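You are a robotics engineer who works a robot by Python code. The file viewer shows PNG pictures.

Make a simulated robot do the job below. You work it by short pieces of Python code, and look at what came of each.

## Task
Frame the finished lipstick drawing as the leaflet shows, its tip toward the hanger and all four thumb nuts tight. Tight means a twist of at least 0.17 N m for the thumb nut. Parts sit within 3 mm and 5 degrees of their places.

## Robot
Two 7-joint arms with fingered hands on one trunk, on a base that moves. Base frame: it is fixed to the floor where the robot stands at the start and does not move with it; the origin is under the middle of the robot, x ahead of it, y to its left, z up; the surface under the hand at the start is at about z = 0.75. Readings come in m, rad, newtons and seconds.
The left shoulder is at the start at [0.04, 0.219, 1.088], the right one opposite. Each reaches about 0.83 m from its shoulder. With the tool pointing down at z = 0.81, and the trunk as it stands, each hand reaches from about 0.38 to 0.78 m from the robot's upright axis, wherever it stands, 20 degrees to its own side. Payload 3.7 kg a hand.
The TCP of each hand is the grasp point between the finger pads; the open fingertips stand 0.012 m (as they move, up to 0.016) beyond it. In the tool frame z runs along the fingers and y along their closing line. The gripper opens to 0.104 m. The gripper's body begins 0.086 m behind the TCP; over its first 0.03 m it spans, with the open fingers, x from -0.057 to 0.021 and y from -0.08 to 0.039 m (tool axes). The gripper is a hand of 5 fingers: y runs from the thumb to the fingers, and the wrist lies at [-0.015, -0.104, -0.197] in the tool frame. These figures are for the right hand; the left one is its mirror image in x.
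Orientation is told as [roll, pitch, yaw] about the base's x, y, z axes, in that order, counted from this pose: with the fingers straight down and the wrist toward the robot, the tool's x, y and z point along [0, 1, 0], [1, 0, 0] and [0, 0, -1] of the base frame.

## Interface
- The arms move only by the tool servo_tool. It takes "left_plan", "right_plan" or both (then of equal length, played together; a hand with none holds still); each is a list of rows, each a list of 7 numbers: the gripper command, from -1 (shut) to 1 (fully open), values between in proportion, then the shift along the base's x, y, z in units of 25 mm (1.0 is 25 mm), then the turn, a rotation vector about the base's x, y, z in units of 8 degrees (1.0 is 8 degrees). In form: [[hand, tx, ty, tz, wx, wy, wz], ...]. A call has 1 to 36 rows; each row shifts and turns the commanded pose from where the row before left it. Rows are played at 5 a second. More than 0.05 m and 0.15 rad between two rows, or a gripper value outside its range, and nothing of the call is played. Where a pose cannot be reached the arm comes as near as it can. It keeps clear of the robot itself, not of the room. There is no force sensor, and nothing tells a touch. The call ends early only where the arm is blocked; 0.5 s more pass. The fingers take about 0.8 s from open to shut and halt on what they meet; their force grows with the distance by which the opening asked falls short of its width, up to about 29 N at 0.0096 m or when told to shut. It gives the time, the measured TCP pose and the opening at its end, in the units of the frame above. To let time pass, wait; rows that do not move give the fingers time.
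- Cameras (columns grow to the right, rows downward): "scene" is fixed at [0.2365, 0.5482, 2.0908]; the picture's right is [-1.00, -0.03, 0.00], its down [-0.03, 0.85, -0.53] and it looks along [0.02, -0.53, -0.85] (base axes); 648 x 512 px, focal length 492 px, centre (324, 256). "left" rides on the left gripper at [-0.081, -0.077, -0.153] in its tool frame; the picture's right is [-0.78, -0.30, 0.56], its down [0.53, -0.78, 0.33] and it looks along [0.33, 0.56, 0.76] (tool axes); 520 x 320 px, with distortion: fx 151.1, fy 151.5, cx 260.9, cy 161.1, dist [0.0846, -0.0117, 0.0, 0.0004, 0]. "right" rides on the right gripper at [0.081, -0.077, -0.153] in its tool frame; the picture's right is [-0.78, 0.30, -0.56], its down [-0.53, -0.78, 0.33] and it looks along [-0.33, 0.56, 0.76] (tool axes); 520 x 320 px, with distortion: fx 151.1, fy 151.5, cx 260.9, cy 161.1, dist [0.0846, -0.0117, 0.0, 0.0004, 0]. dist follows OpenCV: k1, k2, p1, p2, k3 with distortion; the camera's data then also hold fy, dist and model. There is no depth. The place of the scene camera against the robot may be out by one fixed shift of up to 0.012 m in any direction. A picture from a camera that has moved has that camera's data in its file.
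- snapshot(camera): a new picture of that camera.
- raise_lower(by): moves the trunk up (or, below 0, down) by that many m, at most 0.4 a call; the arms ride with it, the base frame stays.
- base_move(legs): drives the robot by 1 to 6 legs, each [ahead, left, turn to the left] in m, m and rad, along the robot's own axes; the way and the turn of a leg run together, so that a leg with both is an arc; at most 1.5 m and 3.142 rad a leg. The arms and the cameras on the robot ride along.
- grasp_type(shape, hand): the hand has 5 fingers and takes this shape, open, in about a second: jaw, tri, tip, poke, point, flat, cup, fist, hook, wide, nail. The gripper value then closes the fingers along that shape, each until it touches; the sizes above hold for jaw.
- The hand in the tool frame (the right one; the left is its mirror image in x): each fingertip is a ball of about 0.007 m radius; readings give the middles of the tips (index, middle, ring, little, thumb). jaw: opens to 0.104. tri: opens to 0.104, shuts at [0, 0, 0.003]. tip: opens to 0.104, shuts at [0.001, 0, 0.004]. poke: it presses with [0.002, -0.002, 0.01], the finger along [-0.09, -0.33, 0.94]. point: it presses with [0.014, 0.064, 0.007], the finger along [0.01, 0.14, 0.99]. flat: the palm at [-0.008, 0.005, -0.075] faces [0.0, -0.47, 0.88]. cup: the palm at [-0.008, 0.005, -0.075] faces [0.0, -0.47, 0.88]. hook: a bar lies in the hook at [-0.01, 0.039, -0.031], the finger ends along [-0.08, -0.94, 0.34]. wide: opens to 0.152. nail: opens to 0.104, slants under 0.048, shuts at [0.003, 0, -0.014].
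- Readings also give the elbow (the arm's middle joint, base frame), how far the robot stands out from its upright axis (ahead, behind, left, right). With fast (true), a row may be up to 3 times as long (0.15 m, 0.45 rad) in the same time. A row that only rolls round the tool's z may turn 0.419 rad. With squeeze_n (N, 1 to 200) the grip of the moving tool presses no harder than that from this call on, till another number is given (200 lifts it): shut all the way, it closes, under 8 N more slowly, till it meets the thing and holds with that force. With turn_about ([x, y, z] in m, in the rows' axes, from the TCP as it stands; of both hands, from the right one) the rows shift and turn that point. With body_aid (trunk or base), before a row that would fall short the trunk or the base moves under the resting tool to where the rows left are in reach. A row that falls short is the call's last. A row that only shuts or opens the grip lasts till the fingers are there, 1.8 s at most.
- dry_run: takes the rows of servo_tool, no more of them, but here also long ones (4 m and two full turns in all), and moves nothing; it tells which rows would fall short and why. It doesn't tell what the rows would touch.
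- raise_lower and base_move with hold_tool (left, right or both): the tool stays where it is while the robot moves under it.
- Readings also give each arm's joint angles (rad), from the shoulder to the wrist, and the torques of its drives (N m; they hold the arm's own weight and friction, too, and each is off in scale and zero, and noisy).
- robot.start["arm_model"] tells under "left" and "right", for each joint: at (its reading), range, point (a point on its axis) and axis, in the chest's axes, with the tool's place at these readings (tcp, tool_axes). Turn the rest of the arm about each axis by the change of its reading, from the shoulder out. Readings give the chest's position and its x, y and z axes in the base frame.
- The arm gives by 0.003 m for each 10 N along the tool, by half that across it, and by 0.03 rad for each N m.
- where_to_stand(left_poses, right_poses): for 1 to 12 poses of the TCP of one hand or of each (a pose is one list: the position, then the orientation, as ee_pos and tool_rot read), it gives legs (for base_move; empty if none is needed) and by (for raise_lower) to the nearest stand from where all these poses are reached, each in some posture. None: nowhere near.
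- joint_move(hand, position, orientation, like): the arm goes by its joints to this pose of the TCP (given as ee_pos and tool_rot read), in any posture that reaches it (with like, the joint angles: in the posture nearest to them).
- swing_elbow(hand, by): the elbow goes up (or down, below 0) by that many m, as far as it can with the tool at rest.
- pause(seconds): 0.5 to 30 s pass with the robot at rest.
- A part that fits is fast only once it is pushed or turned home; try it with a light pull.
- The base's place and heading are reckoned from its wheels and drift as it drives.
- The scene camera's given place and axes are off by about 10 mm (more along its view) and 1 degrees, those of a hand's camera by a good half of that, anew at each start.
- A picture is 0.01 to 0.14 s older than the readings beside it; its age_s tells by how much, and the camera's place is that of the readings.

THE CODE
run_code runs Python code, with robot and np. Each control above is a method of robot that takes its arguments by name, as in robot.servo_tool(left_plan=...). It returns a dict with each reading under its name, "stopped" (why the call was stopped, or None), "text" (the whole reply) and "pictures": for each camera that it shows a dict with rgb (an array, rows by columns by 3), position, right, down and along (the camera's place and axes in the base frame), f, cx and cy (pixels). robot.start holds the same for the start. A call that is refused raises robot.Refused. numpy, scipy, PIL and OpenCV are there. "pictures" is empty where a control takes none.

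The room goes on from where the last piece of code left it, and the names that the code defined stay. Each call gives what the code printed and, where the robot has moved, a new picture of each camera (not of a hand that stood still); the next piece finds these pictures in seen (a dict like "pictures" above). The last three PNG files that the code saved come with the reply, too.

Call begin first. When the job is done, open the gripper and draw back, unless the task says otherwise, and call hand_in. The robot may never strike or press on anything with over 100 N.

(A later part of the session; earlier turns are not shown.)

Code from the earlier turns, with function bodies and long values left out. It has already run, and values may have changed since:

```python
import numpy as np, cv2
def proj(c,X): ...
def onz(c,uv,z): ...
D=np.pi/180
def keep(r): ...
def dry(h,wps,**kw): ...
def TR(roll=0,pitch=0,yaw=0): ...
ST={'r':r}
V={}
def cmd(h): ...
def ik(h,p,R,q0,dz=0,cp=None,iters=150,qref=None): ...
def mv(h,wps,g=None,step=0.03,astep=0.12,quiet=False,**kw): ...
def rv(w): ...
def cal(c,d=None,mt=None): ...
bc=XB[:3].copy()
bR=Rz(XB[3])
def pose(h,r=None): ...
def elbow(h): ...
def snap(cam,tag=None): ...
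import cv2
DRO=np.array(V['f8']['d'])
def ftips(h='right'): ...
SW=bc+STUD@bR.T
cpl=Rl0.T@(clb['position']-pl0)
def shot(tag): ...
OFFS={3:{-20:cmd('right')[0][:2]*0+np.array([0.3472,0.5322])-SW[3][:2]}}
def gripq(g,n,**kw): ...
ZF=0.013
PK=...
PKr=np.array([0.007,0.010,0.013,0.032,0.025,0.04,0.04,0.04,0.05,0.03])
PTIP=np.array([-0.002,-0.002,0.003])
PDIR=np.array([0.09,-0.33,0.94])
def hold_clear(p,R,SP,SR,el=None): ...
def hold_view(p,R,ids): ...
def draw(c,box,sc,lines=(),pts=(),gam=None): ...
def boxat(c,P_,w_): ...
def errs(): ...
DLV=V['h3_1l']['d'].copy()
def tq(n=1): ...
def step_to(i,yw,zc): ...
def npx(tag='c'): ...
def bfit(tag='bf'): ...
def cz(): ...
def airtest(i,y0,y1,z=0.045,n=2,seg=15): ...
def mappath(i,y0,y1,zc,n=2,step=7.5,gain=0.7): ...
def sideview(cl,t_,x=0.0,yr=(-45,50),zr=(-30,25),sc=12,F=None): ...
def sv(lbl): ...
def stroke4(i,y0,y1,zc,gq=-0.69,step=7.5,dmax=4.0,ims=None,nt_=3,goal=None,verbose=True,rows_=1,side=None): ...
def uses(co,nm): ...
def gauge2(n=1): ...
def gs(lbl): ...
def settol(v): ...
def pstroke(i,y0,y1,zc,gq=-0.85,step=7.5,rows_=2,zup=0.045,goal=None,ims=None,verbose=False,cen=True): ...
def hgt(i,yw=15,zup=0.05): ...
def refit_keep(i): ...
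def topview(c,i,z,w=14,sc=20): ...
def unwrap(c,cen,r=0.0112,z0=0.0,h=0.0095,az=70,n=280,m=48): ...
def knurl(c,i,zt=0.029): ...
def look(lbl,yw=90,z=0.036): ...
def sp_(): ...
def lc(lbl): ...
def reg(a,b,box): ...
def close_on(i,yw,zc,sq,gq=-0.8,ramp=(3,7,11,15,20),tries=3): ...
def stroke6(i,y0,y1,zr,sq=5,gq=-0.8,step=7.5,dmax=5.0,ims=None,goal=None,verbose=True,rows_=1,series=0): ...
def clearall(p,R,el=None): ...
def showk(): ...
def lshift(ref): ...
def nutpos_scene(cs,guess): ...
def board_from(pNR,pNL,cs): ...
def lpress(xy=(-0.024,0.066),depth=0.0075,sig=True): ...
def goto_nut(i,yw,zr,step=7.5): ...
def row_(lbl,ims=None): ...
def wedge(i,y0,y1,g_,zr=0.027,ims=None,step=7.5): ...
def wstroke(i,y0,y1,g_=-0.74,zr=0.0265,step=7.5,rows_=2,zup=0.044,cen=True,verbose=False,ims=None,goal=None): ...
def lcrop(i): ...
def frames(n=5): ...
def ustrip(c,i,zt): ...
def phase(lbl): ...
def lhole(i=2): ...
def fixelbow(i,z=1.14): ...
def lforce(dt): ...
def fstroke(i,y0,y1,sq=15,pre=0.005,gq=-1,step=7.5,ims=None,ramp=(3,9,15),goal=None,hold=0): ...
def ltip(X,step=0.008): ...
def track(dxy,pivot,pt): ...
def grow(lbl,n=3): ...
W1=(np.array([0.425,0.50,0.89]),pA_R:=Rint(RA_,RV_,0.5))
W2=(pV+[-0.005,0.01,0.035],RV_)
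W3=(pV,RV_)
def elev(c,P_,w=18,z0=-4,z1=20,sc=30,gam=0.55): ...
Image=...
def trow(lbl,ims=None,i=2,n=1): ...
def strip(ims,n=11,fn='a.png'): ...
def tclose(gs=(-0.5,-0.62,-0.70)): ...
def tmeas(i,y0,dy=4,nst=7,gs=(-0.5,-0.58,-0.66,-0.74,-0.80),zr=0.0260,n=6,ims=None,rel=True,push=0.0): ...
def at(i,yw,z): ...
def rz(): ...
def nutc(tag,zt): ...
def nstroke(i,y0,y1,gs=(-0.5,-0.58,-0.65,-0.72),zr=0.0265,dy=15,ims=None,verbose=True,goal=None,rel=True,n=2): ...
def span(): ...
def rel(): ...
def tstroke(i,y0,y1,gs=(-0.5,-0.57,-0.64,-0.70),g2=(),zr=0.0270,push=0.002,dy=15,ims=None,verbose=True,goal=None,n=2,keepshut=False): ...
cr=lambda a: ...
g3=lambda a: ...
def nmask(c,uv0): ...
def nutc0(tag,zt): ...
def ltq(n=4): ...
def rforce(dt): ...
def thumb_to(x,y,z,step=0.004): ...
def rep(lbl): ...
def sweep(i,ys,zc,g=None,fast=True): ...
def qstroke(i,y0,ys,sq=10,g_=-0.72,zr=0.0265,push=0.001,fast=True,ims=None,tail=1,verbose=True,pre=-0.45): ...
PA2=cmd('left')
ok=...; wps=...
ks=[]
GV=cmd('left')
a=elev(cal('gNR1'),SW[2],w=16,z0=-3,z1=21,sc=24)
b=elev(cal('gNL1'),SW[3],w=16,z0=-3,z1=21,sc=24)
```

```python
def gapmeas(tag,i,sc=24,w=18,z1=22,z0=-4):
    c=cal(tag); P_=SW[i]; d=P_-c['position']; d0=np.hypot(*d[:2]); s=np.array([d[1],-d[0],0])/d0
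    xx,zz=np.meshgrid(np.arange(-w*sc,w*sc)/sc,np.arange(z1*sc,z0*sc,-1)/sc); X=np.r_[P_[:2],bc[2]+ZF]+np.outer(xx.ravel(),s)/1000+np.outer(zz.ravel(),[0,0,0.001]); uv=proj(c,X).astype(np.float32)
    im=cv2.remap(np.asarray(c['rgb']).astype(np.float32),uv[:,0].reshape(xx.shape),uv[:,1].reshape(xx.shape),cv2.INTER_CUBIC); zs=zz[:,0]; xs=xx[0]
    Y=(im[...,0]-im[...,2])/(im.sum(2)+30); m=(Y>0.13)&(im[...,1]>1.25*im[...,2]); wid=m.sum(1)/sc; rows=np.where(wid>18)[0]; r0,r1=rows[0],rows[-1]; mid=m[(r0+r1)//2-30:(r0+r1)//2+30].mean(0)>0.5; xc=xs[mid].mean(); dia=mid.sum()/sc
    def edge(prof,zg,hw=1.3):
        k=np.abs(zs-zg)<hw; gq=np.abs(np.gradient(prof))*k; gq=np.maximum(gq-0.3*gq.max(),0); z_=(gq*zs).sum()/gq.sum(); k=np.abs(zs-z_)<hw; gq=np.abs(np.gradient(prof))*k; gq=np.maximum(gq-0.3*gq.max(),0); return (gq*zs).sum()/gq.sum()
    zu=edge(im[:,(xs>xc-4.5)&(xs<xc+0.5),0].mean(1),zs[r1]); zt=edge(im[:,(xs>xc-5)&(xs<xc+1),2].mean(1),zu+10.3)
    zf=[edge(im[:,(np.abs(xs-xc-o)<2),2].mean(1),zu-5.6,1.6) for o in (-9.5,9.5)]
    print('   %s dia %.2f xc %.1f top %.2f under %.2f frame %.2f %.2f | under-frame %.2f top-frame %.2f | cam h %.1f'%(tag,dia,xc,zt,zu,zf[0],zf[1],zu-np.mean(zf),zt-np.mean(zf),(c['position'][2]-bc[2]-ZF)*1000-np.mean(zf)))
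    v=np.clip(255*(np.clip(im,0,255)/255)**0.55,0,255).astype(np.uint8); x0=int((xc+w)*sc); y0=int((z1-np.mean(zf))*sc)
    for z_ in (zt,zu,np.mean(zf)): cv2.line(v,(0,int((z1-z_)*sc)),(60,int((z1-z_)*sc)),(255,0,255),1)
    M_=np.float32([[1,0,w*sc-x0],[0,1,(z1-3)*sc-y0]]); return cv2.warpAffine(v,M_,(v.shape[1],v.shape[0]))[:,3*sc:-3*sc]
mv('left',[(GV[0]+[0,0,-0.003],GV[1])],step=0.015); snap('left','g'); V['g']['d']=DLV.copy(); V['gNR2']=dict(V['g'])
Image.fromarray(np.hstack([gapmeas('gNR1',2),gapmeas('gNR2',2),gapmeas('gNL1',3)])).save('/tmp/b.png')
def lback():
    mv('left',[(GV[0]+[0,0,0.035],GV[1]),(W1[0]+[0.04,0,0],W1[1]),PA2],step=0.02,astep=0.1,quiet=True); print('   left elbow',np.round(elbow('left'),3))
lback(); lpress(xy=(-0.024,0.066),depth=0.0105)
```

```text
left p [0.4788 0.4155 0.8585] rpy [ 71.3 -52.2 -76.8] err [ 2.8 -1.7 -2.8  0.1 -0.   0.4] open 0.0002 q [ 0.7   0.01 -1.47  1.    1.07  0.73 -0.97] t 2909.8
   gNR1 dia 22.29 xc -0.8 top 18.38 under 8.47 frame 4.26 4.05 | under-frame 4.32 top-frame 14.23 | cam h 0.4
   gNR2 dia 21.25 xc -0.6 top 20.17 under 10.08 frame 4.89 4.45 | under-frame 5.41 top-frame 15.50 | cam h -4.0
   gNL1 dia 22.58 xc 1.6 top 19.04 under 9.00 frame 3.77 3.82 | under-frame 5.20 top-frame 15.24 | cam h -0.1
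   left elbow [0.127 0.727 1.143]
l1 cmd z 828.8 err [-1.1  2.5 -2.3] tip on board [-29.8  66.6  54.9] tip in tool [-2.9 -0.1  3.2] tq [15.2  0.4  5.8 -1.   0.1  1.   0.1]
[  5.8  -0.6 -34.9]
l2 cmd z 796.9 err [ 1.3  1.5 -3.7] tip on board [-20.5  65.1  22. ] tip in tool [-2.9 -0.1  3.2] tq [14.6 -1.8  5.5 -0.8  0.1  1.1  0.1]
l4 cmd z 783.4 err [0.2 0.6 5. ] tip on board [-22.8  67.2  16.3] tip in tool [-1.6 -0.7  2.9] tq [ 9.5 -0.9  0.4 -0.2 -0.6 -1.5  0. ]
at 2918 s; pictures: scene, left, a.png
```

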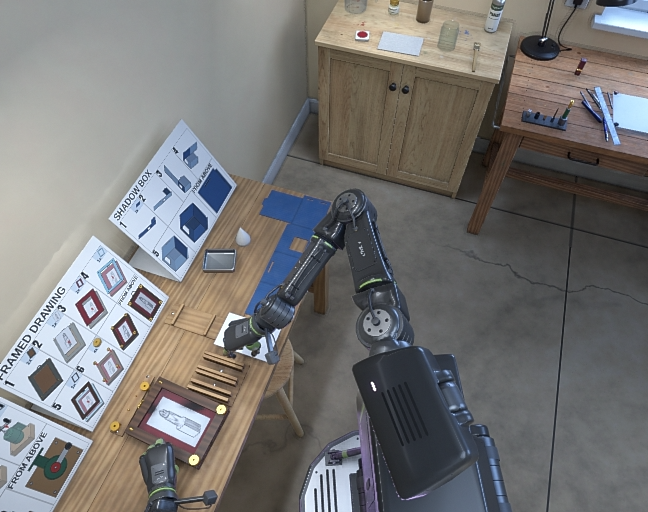

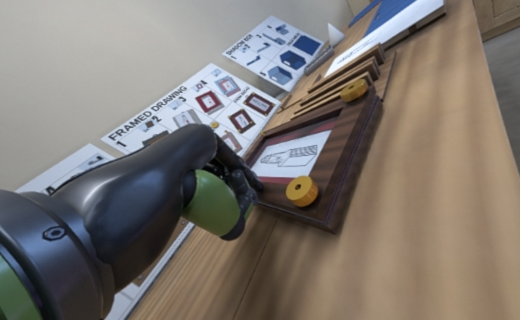

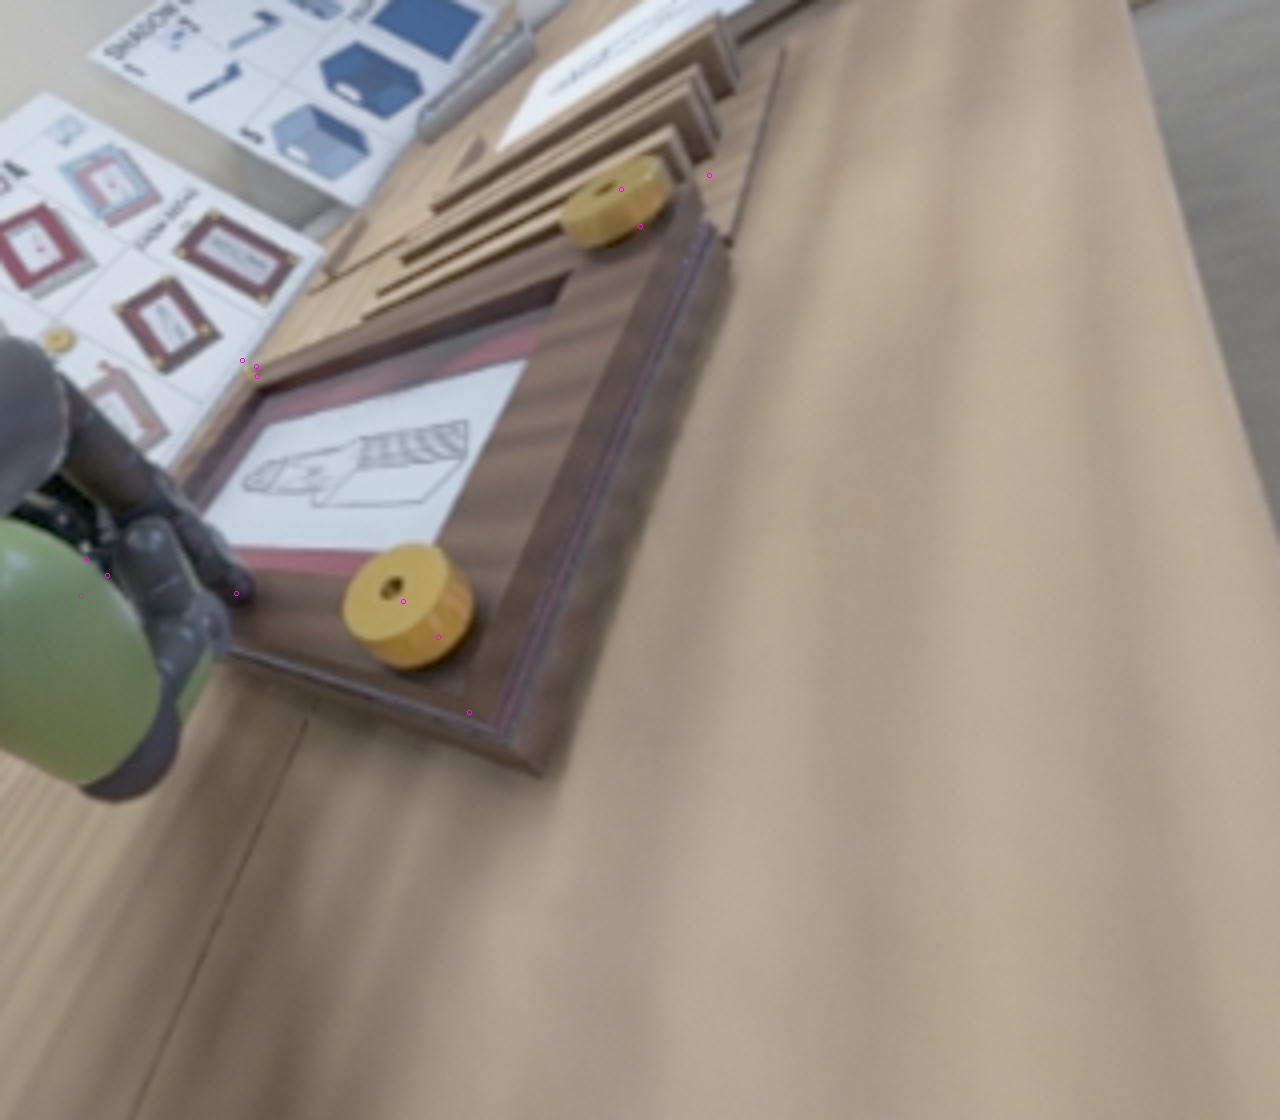

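View /tmp/b.png

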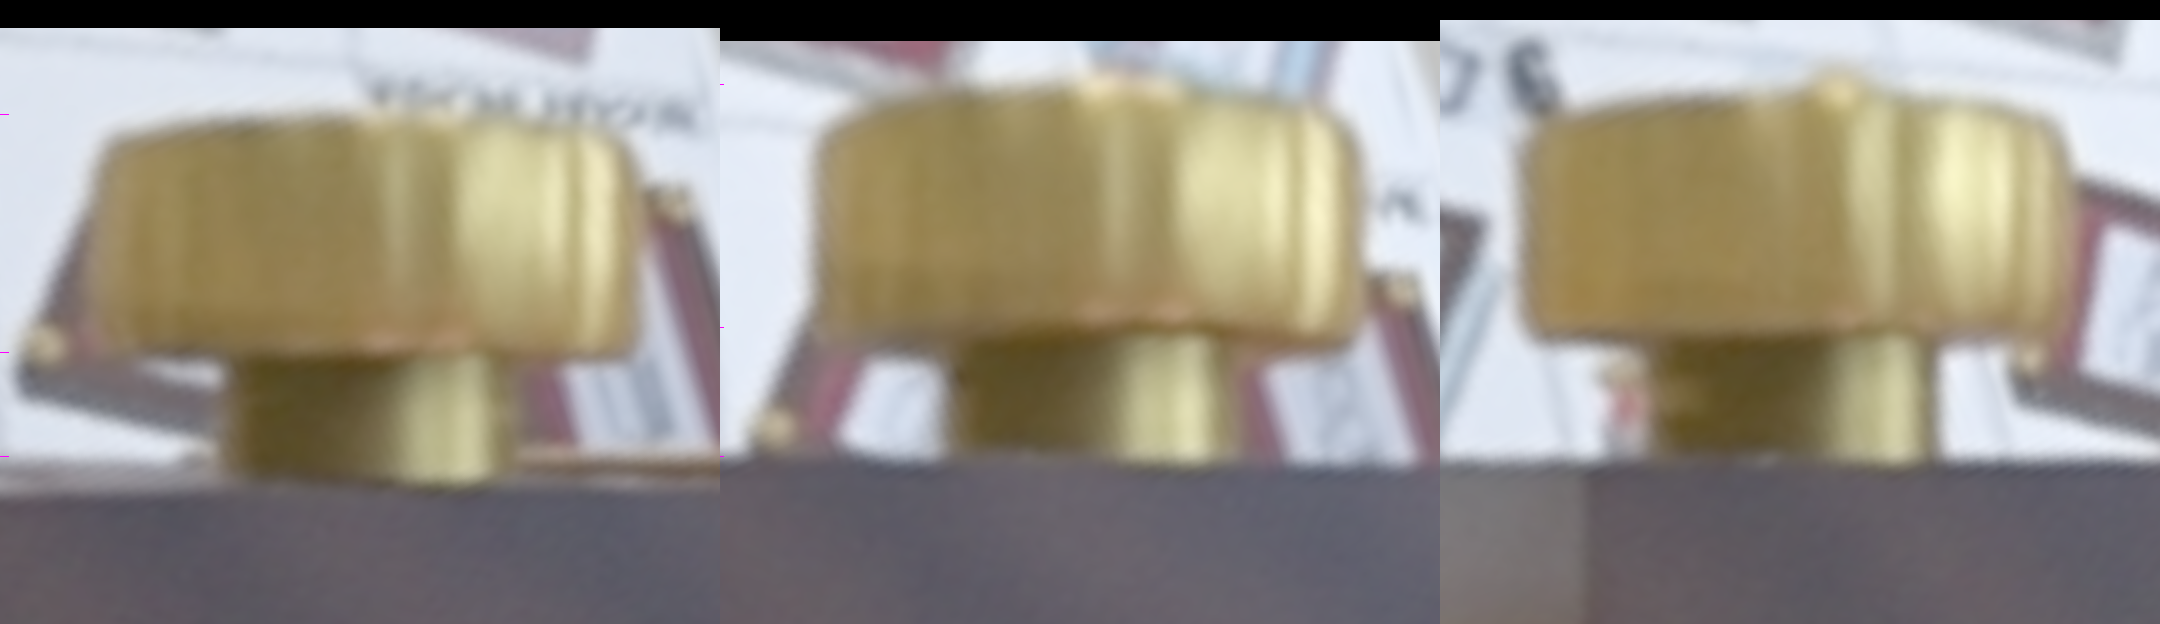

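```python
mv('right',[at(2,15,0.10),at(2,15,0.06)],step=0.02,astep=0.12,quiet=True,g=-0.3); fixelbow(2)
m_=np.mean(list(OFFS[2].values()),0)
for kk in OFFS[2]: OFFS[2][kk]=OFFS[2][kk]-m_+np.array([0.001,-0.004])
zc=goto_nut(2,7.5,0.0275); shot('ref'); t_0=ST['r']['time_s']
def line(lbl):
    w=gauge2(); F=ftips()*1000; n1=npx()[0]; ep,ew=errs()
    print('    %-5s t %.1f nut %s span %.1f open %.1f read %.1f err %s ye %.2f Mz %.2f F %s tips %s'%(lbl,ST['r']['time_s']-t_0,np.round(n1,1),F[0,1]-F[4,1],1000*ST['r']['right_opening'],rz()*1000,np.round(ep[:2],1),ew[2],w[5],np.round(w[:3],1),np.round(F[[0,4]],1).tolist()),lshift('refl')[0][0])
    return n1
line('open'); gripq(-0.45,1,squeeze_n=8); line('pre'); gripq(-0.62,1,squeeze_n=8); line('shut'); keep(robot.pause(seconds=1.0)); n1=line('shut')
if abs(n1[0]-1)<3 and rz()<0.03:
    p,R=cmd('right'); mv('right',[(p+R@[-0.006,0,0],R)],step=0.01,quiet=True); line('step')
    for k in range(5):
        keep(robot.pause(seconds=0.5)); n1=line('rest')
        if n1[0]>7: break
gripq(-0.3,1); line('open')
```

```text
elbow [0.351 0.07  1.141] err [ 1.4 -0.5  1.8] [ 1.43  0.87 -2.05  2.17  0.42 -1.28  1.88] 1181.4
    open  t 0.0 nut [0.6 0.3] span 51.2 open 38.3 read 30.3 err [1.7 2.3] ye -0.16 Mz -0.01 F [0.2 0.5 0.6] tips [[1.7, 25.8, 3.5], [0.1, -25.4, 2.2]] [0.0, -0.0]
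    pre   t 1.5 nut [0.3 0.7] span 35.2 open 26.4 read 30.3 err [2.9 0.9] ye -0.15 Mz -0.00 F [-0.9  0.   0.2] tips [[1.7, 16.9, 3.4], [1.0, -18.3, 2.3]] [-0.3, -0.9]
    shut  t 2.2 nut [0.7 1.1] span 35.8 open 26.4 read 29.8 err [2.6 0.5] ye -0.16 Mz -0.02 F [-1.   1.   0.9] tips [[0.7, 17.5, 3.6], [1.0, -18.3, 2.3]] [-0.3, -1.0]
    shut  t 3.2 nut [0.4 1.1] span 36.2 open 24.5 read 29.9 err [2.8 0.7] ye -0.16 Mz -0.02 F [-1.3  1.2  1.2] tips [[0.4, 18.2, 4.0], [1.1, -18.0, 3.1]] [-0.3, -1.0]
    step  t 3.8 nut [7.2 1.4] span 32.7 open 23.3 read 29.0 err [0.8 1.4] ye -0.16 Mz -0.08 F [-1.8 -0.7  0. ] tips [[1.4, 16.6, 2.3], [1.4, -16.1, 1.8]] [-0.4, -1.0]
    rest  t 4.3 nut [7.  0.5] span 33.5 open 24.8 read 29.3 err [1.2 1.6] ye -0.16 Mz 0.01 F [-0.1  0.9  1.2] tips [[0.6, 17.9, 3.0], [0.0, -15.6, 1.5]] [-0.3, -0.9]
    open  t 5.5 nut [6.9 1.3] span 51.4 open 38.4 read 29.5 err [0.9 1.4] ye -0.16 Mz 0.04 F [0.2 1.  2. ] tips [[1.1, 25.7, 4.0], [0.6, -25.7, 2.9]] [-0.4, -1.0]
at 2933 s; pictures: scene, right
```

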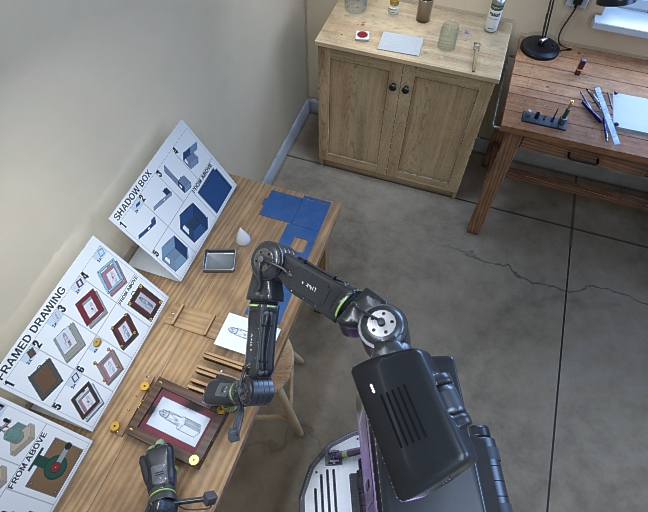

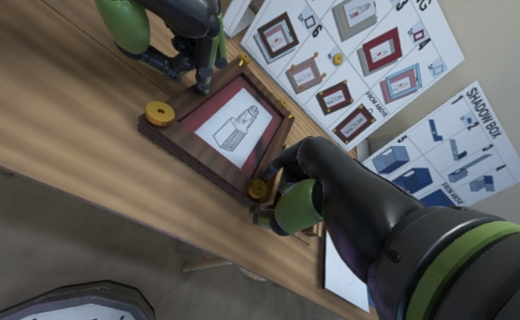

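```python
def seat_hand(i,y0,zr=0.0285,fz=3.0,zmin=0.0215):
    """centre just above the frame, then sink till the index rests on it"""
    zc=goto_nut(i,y0,zr); w0=gauge2(3)[2]; out=[]
    while zc>zmin:
        zc-=0.0013; step_to(i,y0,zc); w=gauge2(2)[2]-w0; out.append('%.1f:%.1f/%.1f'%(zc*1000,rz()*1000,w))
        if w>fz: break
    print('   seat',' '.join(out)); return zc
zc=seat_hand(2,7.5); shot('ref'); t_0=ST['r']['time_s']
line('open'); gripq(-0.85,1,squeeze_n=10); line('shut'); keep(robot.pause(seconds=0.5)); line('shut'); keep(robot.pause(seconds=0.5)); n1=line('shut')
if abs(n1[0]-1)<3 and rz()<0.029:
    p,R=cmd('right'); mv('right',[(p+R@[-0.005,0,0],R)],step=0.01,quiet=True); n1=line('step')
    for k in range(5):
        if n1[0]>5.5: break
        keep(robot.pause(seconds=0.5)); n1=line('rest')
gripq(-0.3,1); line('open')
```

```text
seat 26.7:27.7/0.6 25.4:26.0/-0.7 24.1:25.6/2.2 22.8:25.5/4.4
    open  t 0.0 nut [0.7 1.2] span 54.2 open 38.2 read 25.5 err [ 2.7 -0.8] ye -0.27 Mz -0.01 F [ 1.4 -0.2  4.9] tips [[0.3, 26.6, 4.0], [-0.4, -27.6, 2.2]] [-0.0, 0.0]
    shut  t 1.4 nut [11. -2.] span 11.0 open 13.1 read 24.6 err [ 4.  -3.9] ye -0.39 Mz 0.06 F [ 7.7 -2.9  3.4] tips [[1.6, 7.0, 2.1], [-3.6, -4.0, -1.2]] [-4.0, 3.7]
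    shut  t 1.9 nut [13.2 -4.6] span 6.2 open 10.6 read 25.4 err [ 4.  -3.3] ye -0.34 Mz 0.00 F [ 5.8 -3.2  4.2] tips [[1.8, 6.3, 1.4], [-3.9, 0.1, -2.0]] [-5.9, 5.9]
    shut  t 2.4 nut [12.8 -5.8] span 8.6 open 7.9 read 25.9 err [ 3.9 -2.1] ye -0.38 Mz 0.03 F [ 3.8 -2.7  6. ] tips [[1.9, 7.1, 3.2], [-4.5, -1.5, -1.3]] [-6.4, 6.5]
    open  t 4.0 nut [11.6 -0.4] span 48.5 open 35.4 read 25.6 err [ 0.2 -2.4] ye -0.39 Mz 0.01 F [5.4 5.3 7.6] tips [[0.7, 21.3, 2.8], [0.5, -27.2, 2.1]] [-7.6, 8.0]
at 2945 s; pictures: scene, right
```

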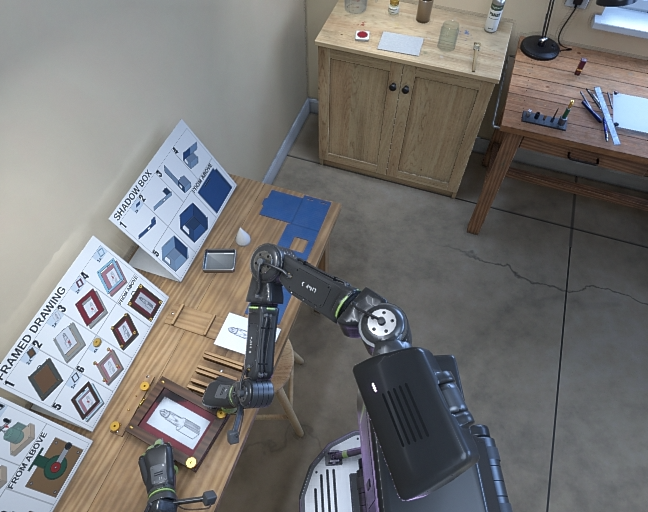

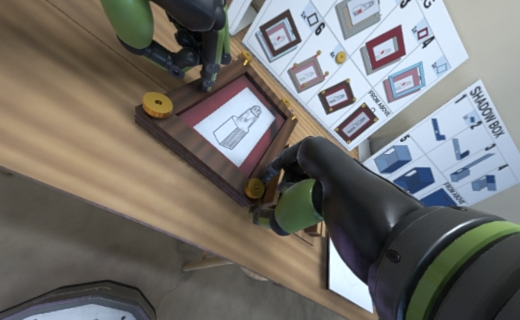

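```python
mv('right',[at(2,7.5,0.055)],step=0.005,quiet=True); gripq(0.0,2,squeeze_n=200); bfit(); bfit()
Rt=TR(0,0,0)@rv(np.array([-8*D,0,0])); th_=ftips()[4].copy(); print(th_)
m_=np.array([0.001,-0.004]); NC=np.r_[SW[2][:2]+m_,bc[2]]
def thumb_at(x,y,z,step=0.004,**kw): return mv('right',[(NC+[x,y,z]-Rt@th_,Rt)],step=step,quiet=True,**kw)
def nut_rel():
    """nut's centre from the thumb's ball, in table axes (mm)"""
    p,R=pose('right'); snap('right','c'); V['c']['d']=DRO.copy(); c=cal('c'); t_=c['tool']; tb=t_[0]+t_[1]@ftips()[4]
    g_=np.r_[NC[:2],t_[0][2]-(p[2]-bc[2])+0.023]; uv0=proj(c,tb+[0.018,0,0])[0]; m=nmask(c,uv0); n_,lab,st,ce=cv2.connectedComponentsWithStats(m.astype(np.uint8)); k=1+st[1:,4].argmax()
    X=np.ravel(onz(c,[ce[k]],g_[2]))[:3]; return (X-tb)*1000,st[k,4]
thumb_at(-0.025,0,0.05,0.008); thumb_at(-0.025,0,0.0235,0.005); r_,n_=nut_rel(); print(r_,n_)
NC[:2]+=(r_[:2]-[25,0])/1000; thumb_at(-0.023,0,0.0235); T0=tq(5); r_,n_=nut_rel(); print(r_,n_); shot('ref'); ims=[]
for x in (-0.020,-0.017,-0.014,-0.011,-0.008,-0.005):
    thumb_at(x,0,0.0235); keep(robot.pause(seconds=1.0)); ff=rforce(tq(3)-T0); r_,n_=nut_rel(); print(x,'F',np.round(ff,1),'err',np.round(errs()[0],1),'thumb',np.round(ftips()[4]*1000,1),'nut from ball',np.round(r_,1),n_,lshift('refl'))
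    cl=cal('w'); ims.append(np.vstack([draw(cal('c'),(232,165,286,221),4),draw(cl,boxat(cl,SW[2]+[0,0,0.026],27),4)]))
    if ff[0]>13 or abs(r_[1])>4: break
strip(ims,6)
```

```text
board [490.  445.7] yaw -3.92 n [40] med 0.17
   studs moved [[4.1, -3.9], [-4.6, -3.6], [-4.2, 8.7], [4.5, 8.4]]
   board [490.  445.7] yaw -3.92 n [40] med 0.18
   studs moved [[-0.0, 0.0], [0.0, 0.0], [0.0, -0.0], [-0.0, -0.0]]
[-0.0001 -0.0348  0.0033]
[25.4985 -1.7229 -1.5333] 299
[23.5336  0.5104 -1.5993] 307
-0.02 F [1.3 0.1 0.4] err [0.5 2.4 2.7] thumb [  0.8 -33.9   3.5] nut from ball [20.9 -1.4 -2.9] 304 [([0.0, 0.1], 1.0)]
-0.017 F [ 5.7  0.8 -0.6] err [-1.5  0.8  0.8] thumb [  0.5 -34.9   3.3] nut from ball [19.8  0.5 -1.2] 310 [([-0.1, -0.1], 0.99)]
-0.014 F [ 8.2  1.1 -0.8] err [-3.8  1.   0.8] thumb [  0.5 -34.9   3.3] nut from ball [19.8  0.5 -1.2] 305 [([-0.2, -0.1], 0.99)]
-0.011 F [11.   1.7 -1.1] err [-4.   0.3  0.3] thumb [ -0.2 -34.2   2.8] nut from ball [18.9  1.5 -1.4] 306 [([-0.4, -1.1], 0.97)]
-0.008 F [14.8  2.6 -0.2] err [-5.6  1.4  0.1] thumb [  0.  -34.4   3.6] nut from ball [18.3  1.3 -0.4] 311 [([-0.6, -0.7], 0.96)]
at 2966 s; pictures: scene, right, a.png
```

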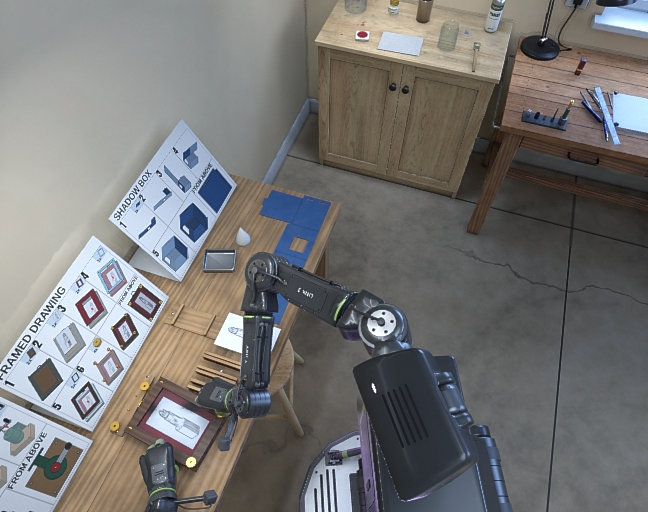

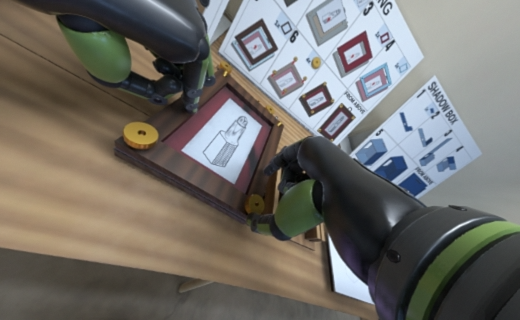

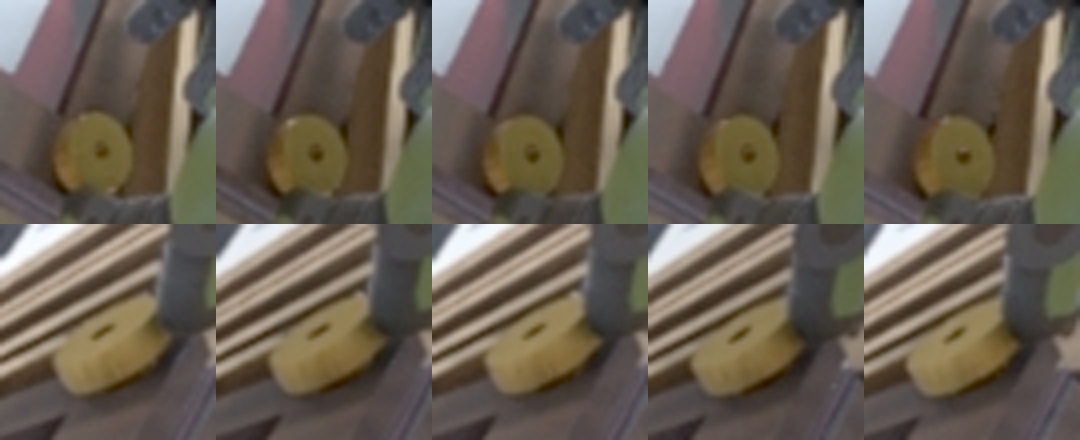

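```python
def rep2(lbl):
    ff=rforce(np.array(ST['r']['right_joint torques'])-T0); r_,n_=nut_rel(); u=r_[:2]/np.linalg.norm(r_[:2]); fn=ff[:2]@u; ft=ff[:2]@[-u[1],u[0]]
    print(lbl,'t %.1f'%ST['r']['time_s'],'F',np.round(ff,1),'N %.1f Ft %.1f'%(fn,ft),'err',np.round(errs()[0],1),'thumb',np.round(ftips()[4]*1000,1),'nut from ball',np.round(r_,1)); return r_
rep2('push')
thumb_at(-0.008,-0.003,0.0235,0.02); rep2('back'); keep(robot.pause(seconds=1.0)); rep2('back')
thumb_at(-0.008,0.006,0.0235,0.02); r_=rep2('slide')
for k in range(4):
    if abs(r_[1])>8: break
    keep(robot.pause(seconds=0.5)); r_=rep2('rest')
thumb_at(-0.024,0.004,0.0235,0.01); rep2('off'); print(lshift('refl'))
```

```text
push t 2966.3 F [14.4  2.3  0.4] N 14.5 Ft 1.2 err [-5.6  1.4  0.1] thumb [  0.  -34.4   3.6] nut from ball [18.6  1.3 -0.4]
back t 2966.9 F [17.   2.5 -3.2] N 17.2 Ft 0.6 err [-6.3  2.7  0.3] thumb [  1.1 -34.9   3.3] nut from ball [19.1  2.1 -0.8]
back t 2967.9 F [16.6  2.3 -2.6] N 16.7 Ft -2.0 err [-5.2  2.   0.6] thumb [ -0.8 -33.9   3.2] nut from ball [17.2  4.6 -1.4]
slide t 2969.1 F [-2.9 -2.9 -2.8] N 0.1 Ft -4.1 err [5.3 3.8 4.4] thumb [  9.9 -22.3   2. ] nut from ball [ 26.6 -28.7  -7.7]
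off t 2970.3 F [-1.6 -0.9  2.1] N -1.5 Ft -1.2 err [1.7 0.6 2.3] thumb [  0.4 -35.2   2.8] nut from ball [26.5 -4.2 -3.1]
[([-0.3, -0.9], 0.97)]
at 2970 s; pictures: scene, right
```

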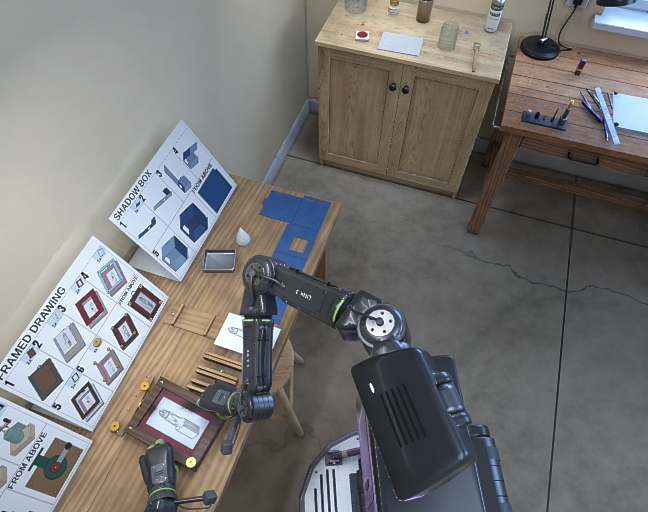

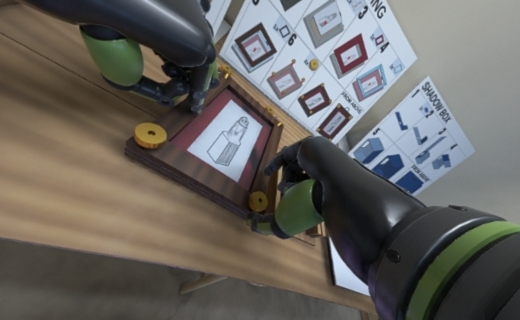

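```python
thumb_at(-0.024,0,0.0245); keep(robot.pause(seconds=1.0)); r_,n_=nut_rel(); print(r_); NC[1]+=r_[1]/1000; thumb_at(-0.023,0,0.0245); T0=tq(4); r_,n_=nut_rel(); print(r_)
def rep3(lbl):
    ff=rforce(np.array(ST['r']['right_joint torques'])-T0); r_,n_=nut_rel(); p,R=pose('right')
    print(lbl,'t %.1f'%ST['r']['time_s'],'F',np.round(ff,1),'err',np.round(errs()[0],1),'ball z %.1f'%(1000*((p+R@ftips()[4])[2]-bc[2])),'cz %.1f'%cz(),'thumb',np.round(ftips()[4]*1000,1),'nut from ball',np.round(r_[:2],1)); return r_
for x in (-0.018,-0.014,-0.011): thumb_at(x,0,0.0245); keep(robot.pause(seconds=0.7)); r_=rep3('push')
for z in (0.0195,0.0255):
    if abs(r_[1])>3: break
    thumb_at(-0.011,0,z,0.02); r_=rep3('slide')
    for k in range(4):
        if abs(r_[1])>4: break
        keep(robot.pause(seconds=0.5)); r_=rep3('rest')
thumb_at(-0.030,0,0.0245,0.004); rep3('off'); print(lshift('refl'))
```

```text
[24.7139  1.1855 -2.5593]
[24.6585 -1.4784 -3.6593]
push t 2975.5 F [ 1.1 -0.1  1.5] err [1.7 1.6 0.6] ball z 25.9 cz 1182.0 thumb [ -0.6 -35.    2.3] nut from ball [21.4 -1.3]
push t 2976.9 F [ 4.4 -0.9  0.3] err [-1.  -0.5  0.6] ball z 24.6 cz 1182.4 thumb [  0.2 -35.6   3.6] nut from ball [20.1 -0.9]
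push t 2978.3 F [6.5 0.4 0.7] err [-1.7  1.2  1.6] ball z 26.5 cz 1182.4 thumb [ -1.1 -34.1   3. ] nut from ball [19.3 -1.4]
slide t 2978.9 F [ 8.2  1.3 -4.1] err [-1.   1.7  3.3] ball z 23.3 cz 1181.1 thumb [ -1.1 -34.1   3. ] nut from ball [18.1 -1.5]
rest t 2979.4 F [ 8.6  1.2 -4.6] err [-1.   1.7  3.1] ball z 23.1 cz 1181.1 thumb [ -1.1 -34.1   3. ] nut from ball [18.7 -1.9]
rest t 2979.9 F [ 8.   1.3 -3.6] err [-1.1  1.5  3. ] ball z 22.8 cz 1181.1 thumb [  0.2 -33.5   3.3] nut from ball [18.5 -3. ]
rest t 2980.4 F [ 9.3  1.8 -5.2] err [-0.9  1.4  2.9] ball z 22.7 cz 1181.1 thumb [  0.2 -33.5   3.3] nut from ball [18.2 -2.8]
rest t 2980.9 F [ 7.7  1.6 -2.7] err [-0.9  1.3  2.9] ball z 22.7 cz 1181.1 thumb [  0.2 -33.5   3.3] nut from ball [18.4 -2.9]
slide t 2981.6 F [7.5 1.3 1.8] err [-1.7 -0.3 -0.4] ball z 25.2 cz 1182.1 thumb [  1.1 -34.4   3.3] nut from ball [19.1 -2.7]
rest t 2982.1 F [6.5 1.2 3.5] err [-1.9 -0.3 -0.5] ball z 25.1 cz 1182.2 thumb [  0.5 -34.8   3.2] nut from ball [19.4 -1.8]
rest t 2982.6 F [4.7 0.7 5.1] err [-2.  -0.2 -0.5] ball z 25.1 cz 1182.2 thumb [  0.5 -34.8   3.2] nut from ball [19.3 -2.1]
rest t 2983.1 F [5.2 0.1 2.9] err [-1.9  0.1 -0.3] ball z 25.3 cz 1182.2 thumb [  0.5 -34.8   3.2] nut from ball [19.5 -2.2]
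rest t 2983.6 F [5.5 0.7 2.9] err [-1.9  0.1 -0. ] ball z 25.6 cz 1182.2 thumb [  0.5 -34.8   3.2] nut from ball [19.4 -2. ]
off t 2985.1 F [ 0.3  0.1 -0.9] err [2.4 0.7 0.2] ball z 24.8 cz 1181.7 thumb [  0.2 -32.9   3.3] nut from ball [31.1 -2.2]
[([-0.4, -1.4], 0.96)]
at 2985 s; pictures: scene, right
```

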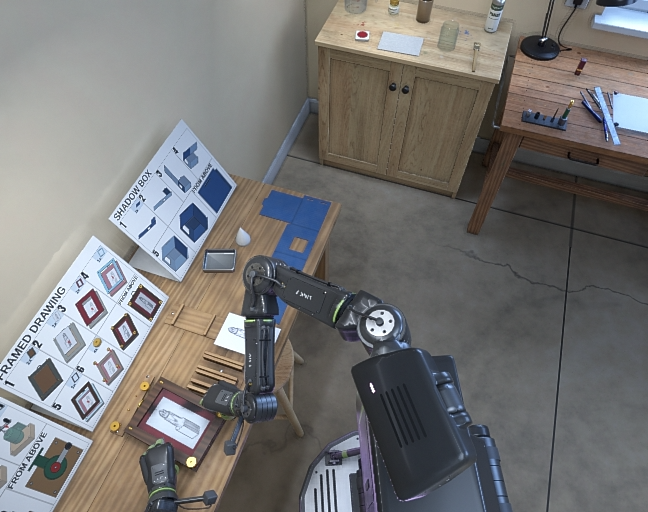

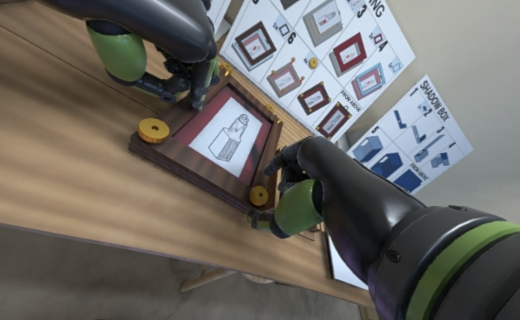

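```python
thumb_at(-0.030,0,0.05,0.008)
SWG={2:np.array([0.3941,0.3762,0.7661]),3:np.array([0.3947,0.5112,0.7661])}
def elev2(tag,P_,ufront,w=22,z0=-30,z1=24,sc=18):
    """rectified on the frame's near face"""
    c=cal(tag); vv,zz=np.meshgrid(np.arange(w*sc,-w*sc,-1)/sc,np.arange(z1*sc,z0*sc,-1)/sc); X=np.stack([np.full(vv.size,ufront),P_[1]+0.004+vv.ravel()/1000,bc[2]+ZF+zz.ravel()/1000],1); uv=proj(c,X).astype(np.float32)
    im=cv2.remap((255*(np.asarray(c['rgb'])/255.)**0.5).astype(np.uint8),uv[:,0].reshape(vv.shape),uv[:,1].reshape(vv.shape),cv2.INTER_CUBIC)
    for z_ in range(z0+1,z1): y_=(z1-z_)*sc; cv2.line(im,(0,y_),(40 if z_%5==0 else 15,y_),(0,255,255),1)
    return im
Image.fromarray(np.hstack([elev2('gNR2',SWG[2],0.380),elev2('gNL1',SWG[3],0.3806)])).save('/tmp/a.png')
```

```text
at 2986 s; pictures: scene, right, a.png
```

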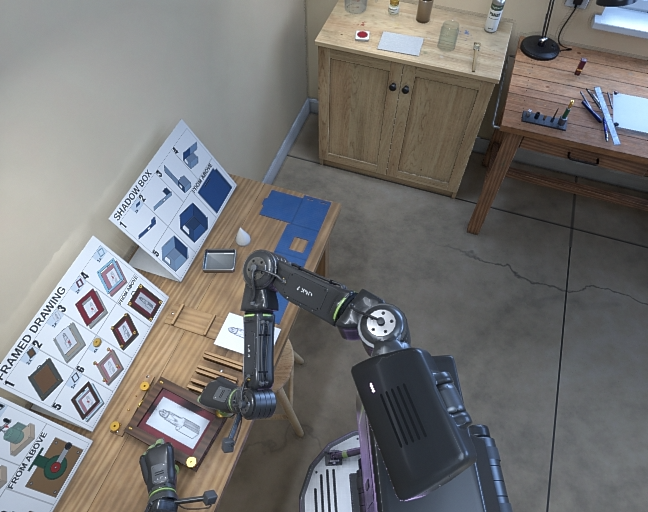

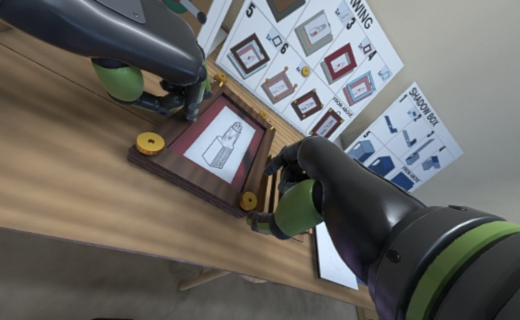

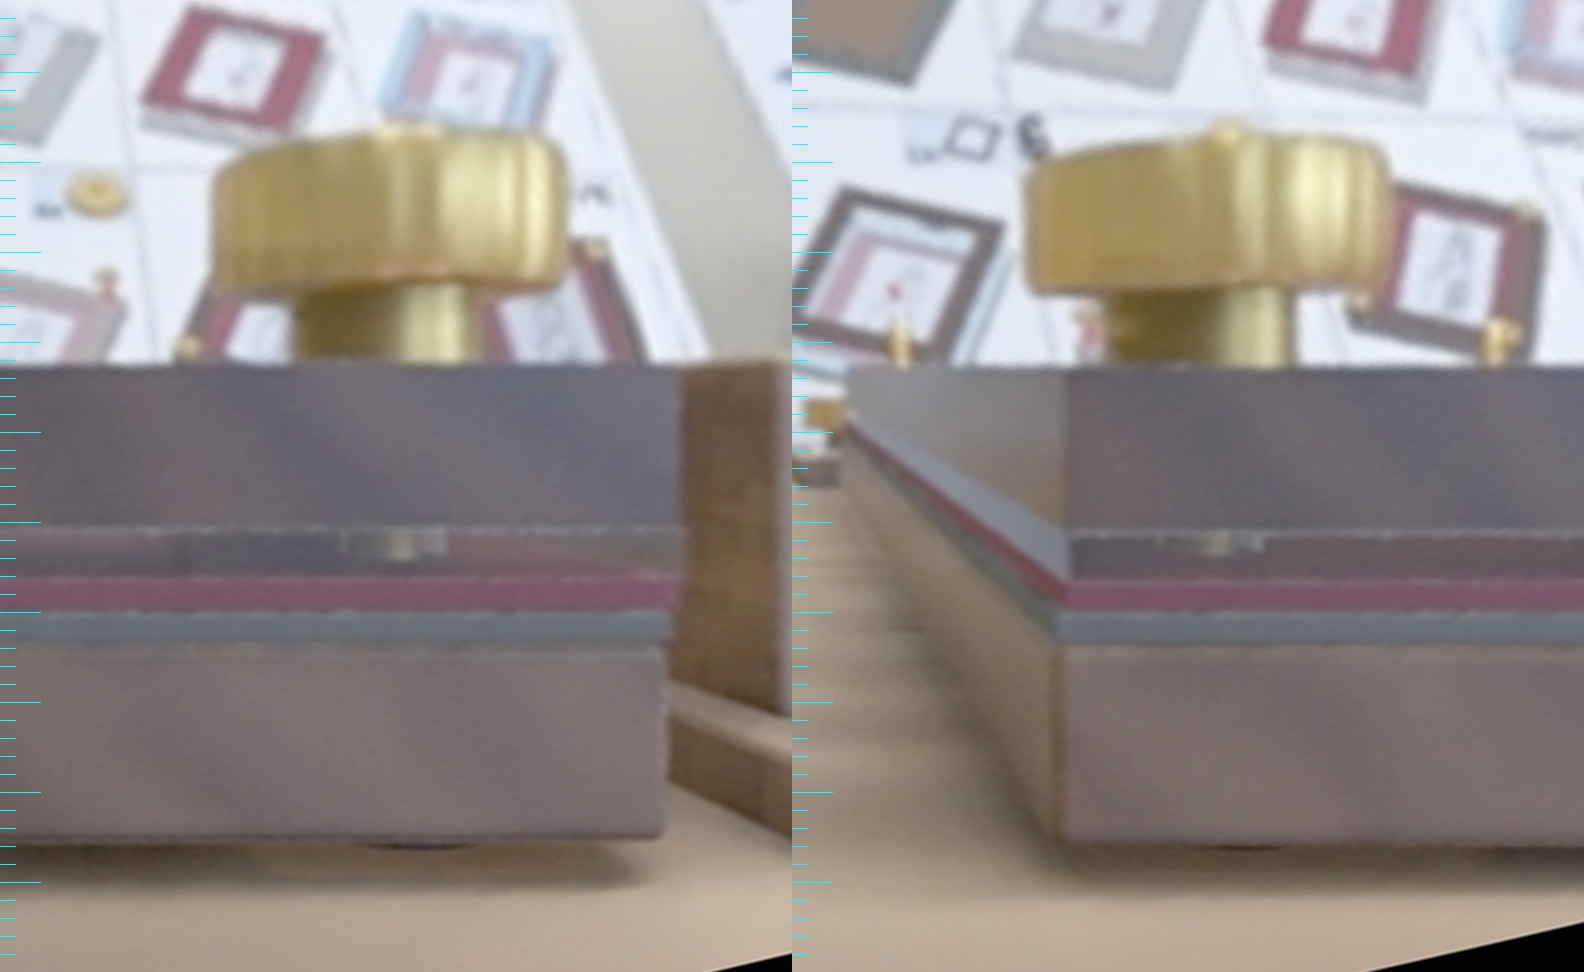

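```python
print(np.round(PK*1000).astype(int).tolist(),np.round(PKr*1000).astype(int).tolist(),PDIR,PTIP,cpl)
RK=np.array([[0,0.025,0.003],[0,-0.025,0.003],[0,0.04,-0.03],[0,-0.035,-0.035],[-0.02,0.015,-0.055],[-0.017,0.005,-0.085],[-0.015,-0.03,-0.10],[-0.015,-0.06,-0.14],[-0.015,-0.104,-0.197],[0.081,-0.077,-0.153],[0.04,-0.09,-0.17],[-0.015,-0.14,-0.26]])
RKr=np.array([0.009,0.010,0.014,0.016,0.035,0.042,0.04,0.038,0.05,0.028,0.02,0.05])
def sweep(items):
    P_=[]
    for i,y0,y1 in items:
        for yw in np.arange(y0,y1+1,7.5):
            for z in (0.026,0.05):
                R=TR(0,0,yw); P_.append(SW[i]+[0,0,z]+RK@R.T)
    return np.vstack(P_),np.tile(RKr,len(P_))
SP_,SR_=sweep([(2,0,45)])
for s_ in ((0.04,-0.02),(0.04,0.0),(0.04,0.02),(0.04,0.04),(0.03,0.03)):
    p=W3[0]+[s_[0],s_[1],0]; print(s_,np.round(hold_clear(p,W3[1],SP_,SR_),3),hold_view(p,W3[1],[2]))
```

```text
[[-2, -2, 3], [-4, 8, -22], [-6, 20, -50], [28, 0, -70], [0, -30, -65], [20, 10, -100], [20, -40, -120], [15, -70, -160], [15, -104, -197], [-81, -77, -160]] [7, 10, 13, 32, 25, 40, 40, 40, 50, 30] [ 0.09 -0.33  0.94] [-0.002 -0.002  0.003] [-0.0823 -0.0767 -0.1459]
(0.04, -0.02) [-0.023  0.007] (np.float32(25.188105), array([2.1425]))
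(0.04, 0.0) [-0.004  0.007] (np.float32(57.096325), array([2.1602]))
(0.04, 0.02) [0.013 0.007] (np.float32(88.59024), array([2.229]))
(0.04, 0.04) [0.017 0.007] (np.float64(63.00659005051216), array([2.3354]))
(0.03, 0.03) [0.006 0.01 ] (np.float64(90.71932419002916), array([2.0286]))
at 2986 s; pictures: none, as the robot has not moved
```

```python
def view_search(items,ids,q0,N=60000,top_=8):
    SP,SR=sweep(items); cand=[]; rs=np.random.RandomState(1)
    for k in range(N):
        cb=(rs.uniform(-0.07,0.07),0.067) if rs.rand()<0.6 else (0.096,rs.uniform(-0.04,0.045)); az=rs.uniform(-70,40)*D; th=rs.uniform(22,70)*D; fd=np.array([np.cos(az)*np.cos(th),np.sin(az)*np.cos(th),-np.sin(th)])
        a_=np.cross(PDIR,fd); Rk=rv(fd*rs.uniform(-np.pi,np.pi))@rv(a_/np.linalg.norm(a_)*np.arccos(PDIR@fd/np.linalg.norm(PDIR)))
        p=bc+bR@[cb[0],cb[1],ZF+0.007]-Rk@PTIP; cp=p+Rk@cpl
        if cp[2]>0.85 or np.linalg.norm(cp-SW[ids[0]])>0.15: continue
        d1,d2=hold_clear(p,Rk,SP,SR)
        if d1<0.012 or d2<0.003: continue
        mg,res_=hold_view(p,Rk,ids)
        if mg<8: continue
        cand.append((res_.min(),p,Rk,d1,d2,mg,cb,th/D,az/D))
    cand.sort(key=lambda t:-t[0]); out=[]; print(len(cand))
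    for t in cand[:100]:
        q,ep,er,el=ik('left',t[1],t[2],q0)
        if ep<0.001 and er<0.01 and el[1]<0.87:
            out.append((t[1],t[2],q,el,t[6])); print(len(out)-1,np.round(t[1],3),'contact',np.round(t[6],3),'steep %.0f az %.0f'%t[7:9],'clear %.3f %.3f'%t[3:5],'mg %.0f res %.2f'%(t[5],t[0]),'cam',np.round(t[1]+t[2]@cpl,3),np.round(q,2),np.round(el,2))
            if len(out)>=top_: break
    return out
print(hold_view(*cmd('left'),[2]))
VS=view_search([(2,0,60)],[2],np.array([0.7,0.02,-1.48,1.03,1.1,0.72,-0.99]))
```

```text
(np.float64(69.47796553871494), array([0.931]))
24
0 [0.489 0.514 0.79 ] contact [-0.006  0.067] steep 66 az 20 clear 0.033 0.004 mg 14 res 2.52 cam [0.322 0.458 0.843] [ 0.87  0.18 -1.53  1.19  2.4   0.44 -1.46] [0.06 0.71 0.98]
1 [0.489 0.514 0.79 ] contact [-0.006  0.067] steep 66 az 20 clear 0.033 0.005 mg 13 res 2.26 cam [0.319 0.469 0.844] [ 0.94  0.19 -1.62  1.18  2.38  0.39 -1.38] [0.07 0.72 1.  ]
2 [0.428 0.518 0.79 ] contact [-0.065  0.067] steep 53 az 31 clear 0.034 0.003 mg 57 res 2.10 cam [0.289 0.397 0.801] [ 0.3   0.02 -1.02  1.27  1.63  0.75 -1.43] [-0.05  0.61  0.88]
3 [0.423 0.519 0.789] contact [-0.07   0.067] steep 57 az 20 clear 0.037 0.003 mg 85 res 2.03 cam [0.285 0.402 0.821] [ 0.27  0.04 -0.98  1.33  1.71  0.71 -1.38] [-0.05  0.61  0.88]
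4 [0.425 0.519 0.79 ] contact [-0.069  0.067] steep 57 az 30 clear 0.036 0.004 mg 67 res 2.02 cam [0.286 0.4   0.815] [ 0.28  0.04 -0.99  1.34  1.77  0.7  -1.54] [-0.05  0.61  0.88]
5 [0.429 0.518 0.79 ] contact [-0.065  0.067] steep 67 az 38 clear 0.015 0.007 mg 86 res 2.00 cam [0.299 0.4   0.843] [ 0.37  0.05 -1.04  1.42  2.23  0.79 -1.88] [-0.03  0.62  0.89]
6 [0.429 0.518 0.79 ] contact [-0.065  0.067] steep 61 az 37 clear 0.036 0.005 mg 63 res 1.93 cam [0.286 0.408 0.826] [ 0.37  0.09 -1.06  1.41  2.11  0.7  -1.83] [-0.04  0.63  0.89]
7 [0.425 0.519 0.79 ] contact [-0.069  0.067] steep 64 az 20 clear 0.031 0.005 mg 91 res 1.90 cam [0.287 0.408 0.839] [ 0.31  0.07 -0.98  1.41  2.02  0.68 -1.64] [-0.05  0.62  0.88]
at 2986 s; pictures: none, as the robot has not moved
```

```python
def view_search(items,ids,q0,N=60000,top_=6,d2min=0.009,azr=(-30,30),thr=(55,80),mgmin=20):
    SP,SR=sweep(items); cand=[]; rs=np.random.RandomState(1)
    for k in range(N):
        cb=(rs.uniform(-0.045,0.02),0.067); az=rs.uniform(*azr)*D; th=rs.uniform(*thr)*D; fd=np.array([np.cos(az)*np.cos(th),np.sin(az)*np.cos(th),-np.sin(th)])
        a_=np.cross(PDIR,fd); Rk=rv(fd*rs.uniform(-np.pi,np.pi))@rv(a_/np.linalg.norm(a_)*np.arccos(PDIR@fd/np.linalg.norm(PDIR)))
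        p=bc+bR@[cb[0],cb[1],ZF+0.007]-Rk@PTIP; cp=p+Rk@cpl
        if cp[2]>0.875 or np.linalg.norm(cp-SW[ids[0]])>0.15: continue
        d1,d2=hold_clear(p,Rk,SP,SR)
        if d1<0.02 or d2<d2min: continue
        mg,res_=hold_view(p,Rk,ids)
        if mg<mgmin: continue
        cand.append((res_.min(),p,Rk,d1,d2,mg,cb,th/D,az/D))
    cand.sort(key=lambda t:-t[0]); out=[]; print(len(cand))
    for t in cand[:100]:
        q,ep,er,el=ik('left',t[1],t[2],q0)
        if ep<0.001 and er<0.01 and el[1]<0.87:
            out.append((t[1],t[2],q,el,t[6])); print(len(out)-1,np.round(t[1],3),'contact',np.round(t[6],3),'steep %.0f az %.0f'%t[7:9],'clear %.3f %.3f'%t[3:5],'mg %.0f res %.2f'%(t[5],t[0]),'cam',np.round(t[1]+t[2]@cpl,3),np.round(q,2),np.round(el,2))
            if len(out)>=top_: break
    return out
VS=view_search([(2,-5,60)],[2],np.array(ST['r']['left_joint angles']))
pB,RB=VS[0][:2]; wps=[(cmd('left')[0]+[0,0,0.045],cmd('left')[1]),(pB+[0,0,0.035],RB),(pB+[0,0,0.012],RB)]; print(dry('left',wps))
```

```text
0
Traceback (most recent call last):
  File "code398", line 21, in <module>
    pB,RB=VS[0][:2]; wps=[(cmd('left')[0]+[0,0,0.045],cmd('left')[1]),(pB+[0,0,0.035],RB),(pB+[0,0,0.012],RB)]; print(dry('left',wps))
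          ~~^^^
IndexError: list index out of range
at 2986 s; pictures: none, as the robot has not moved
```

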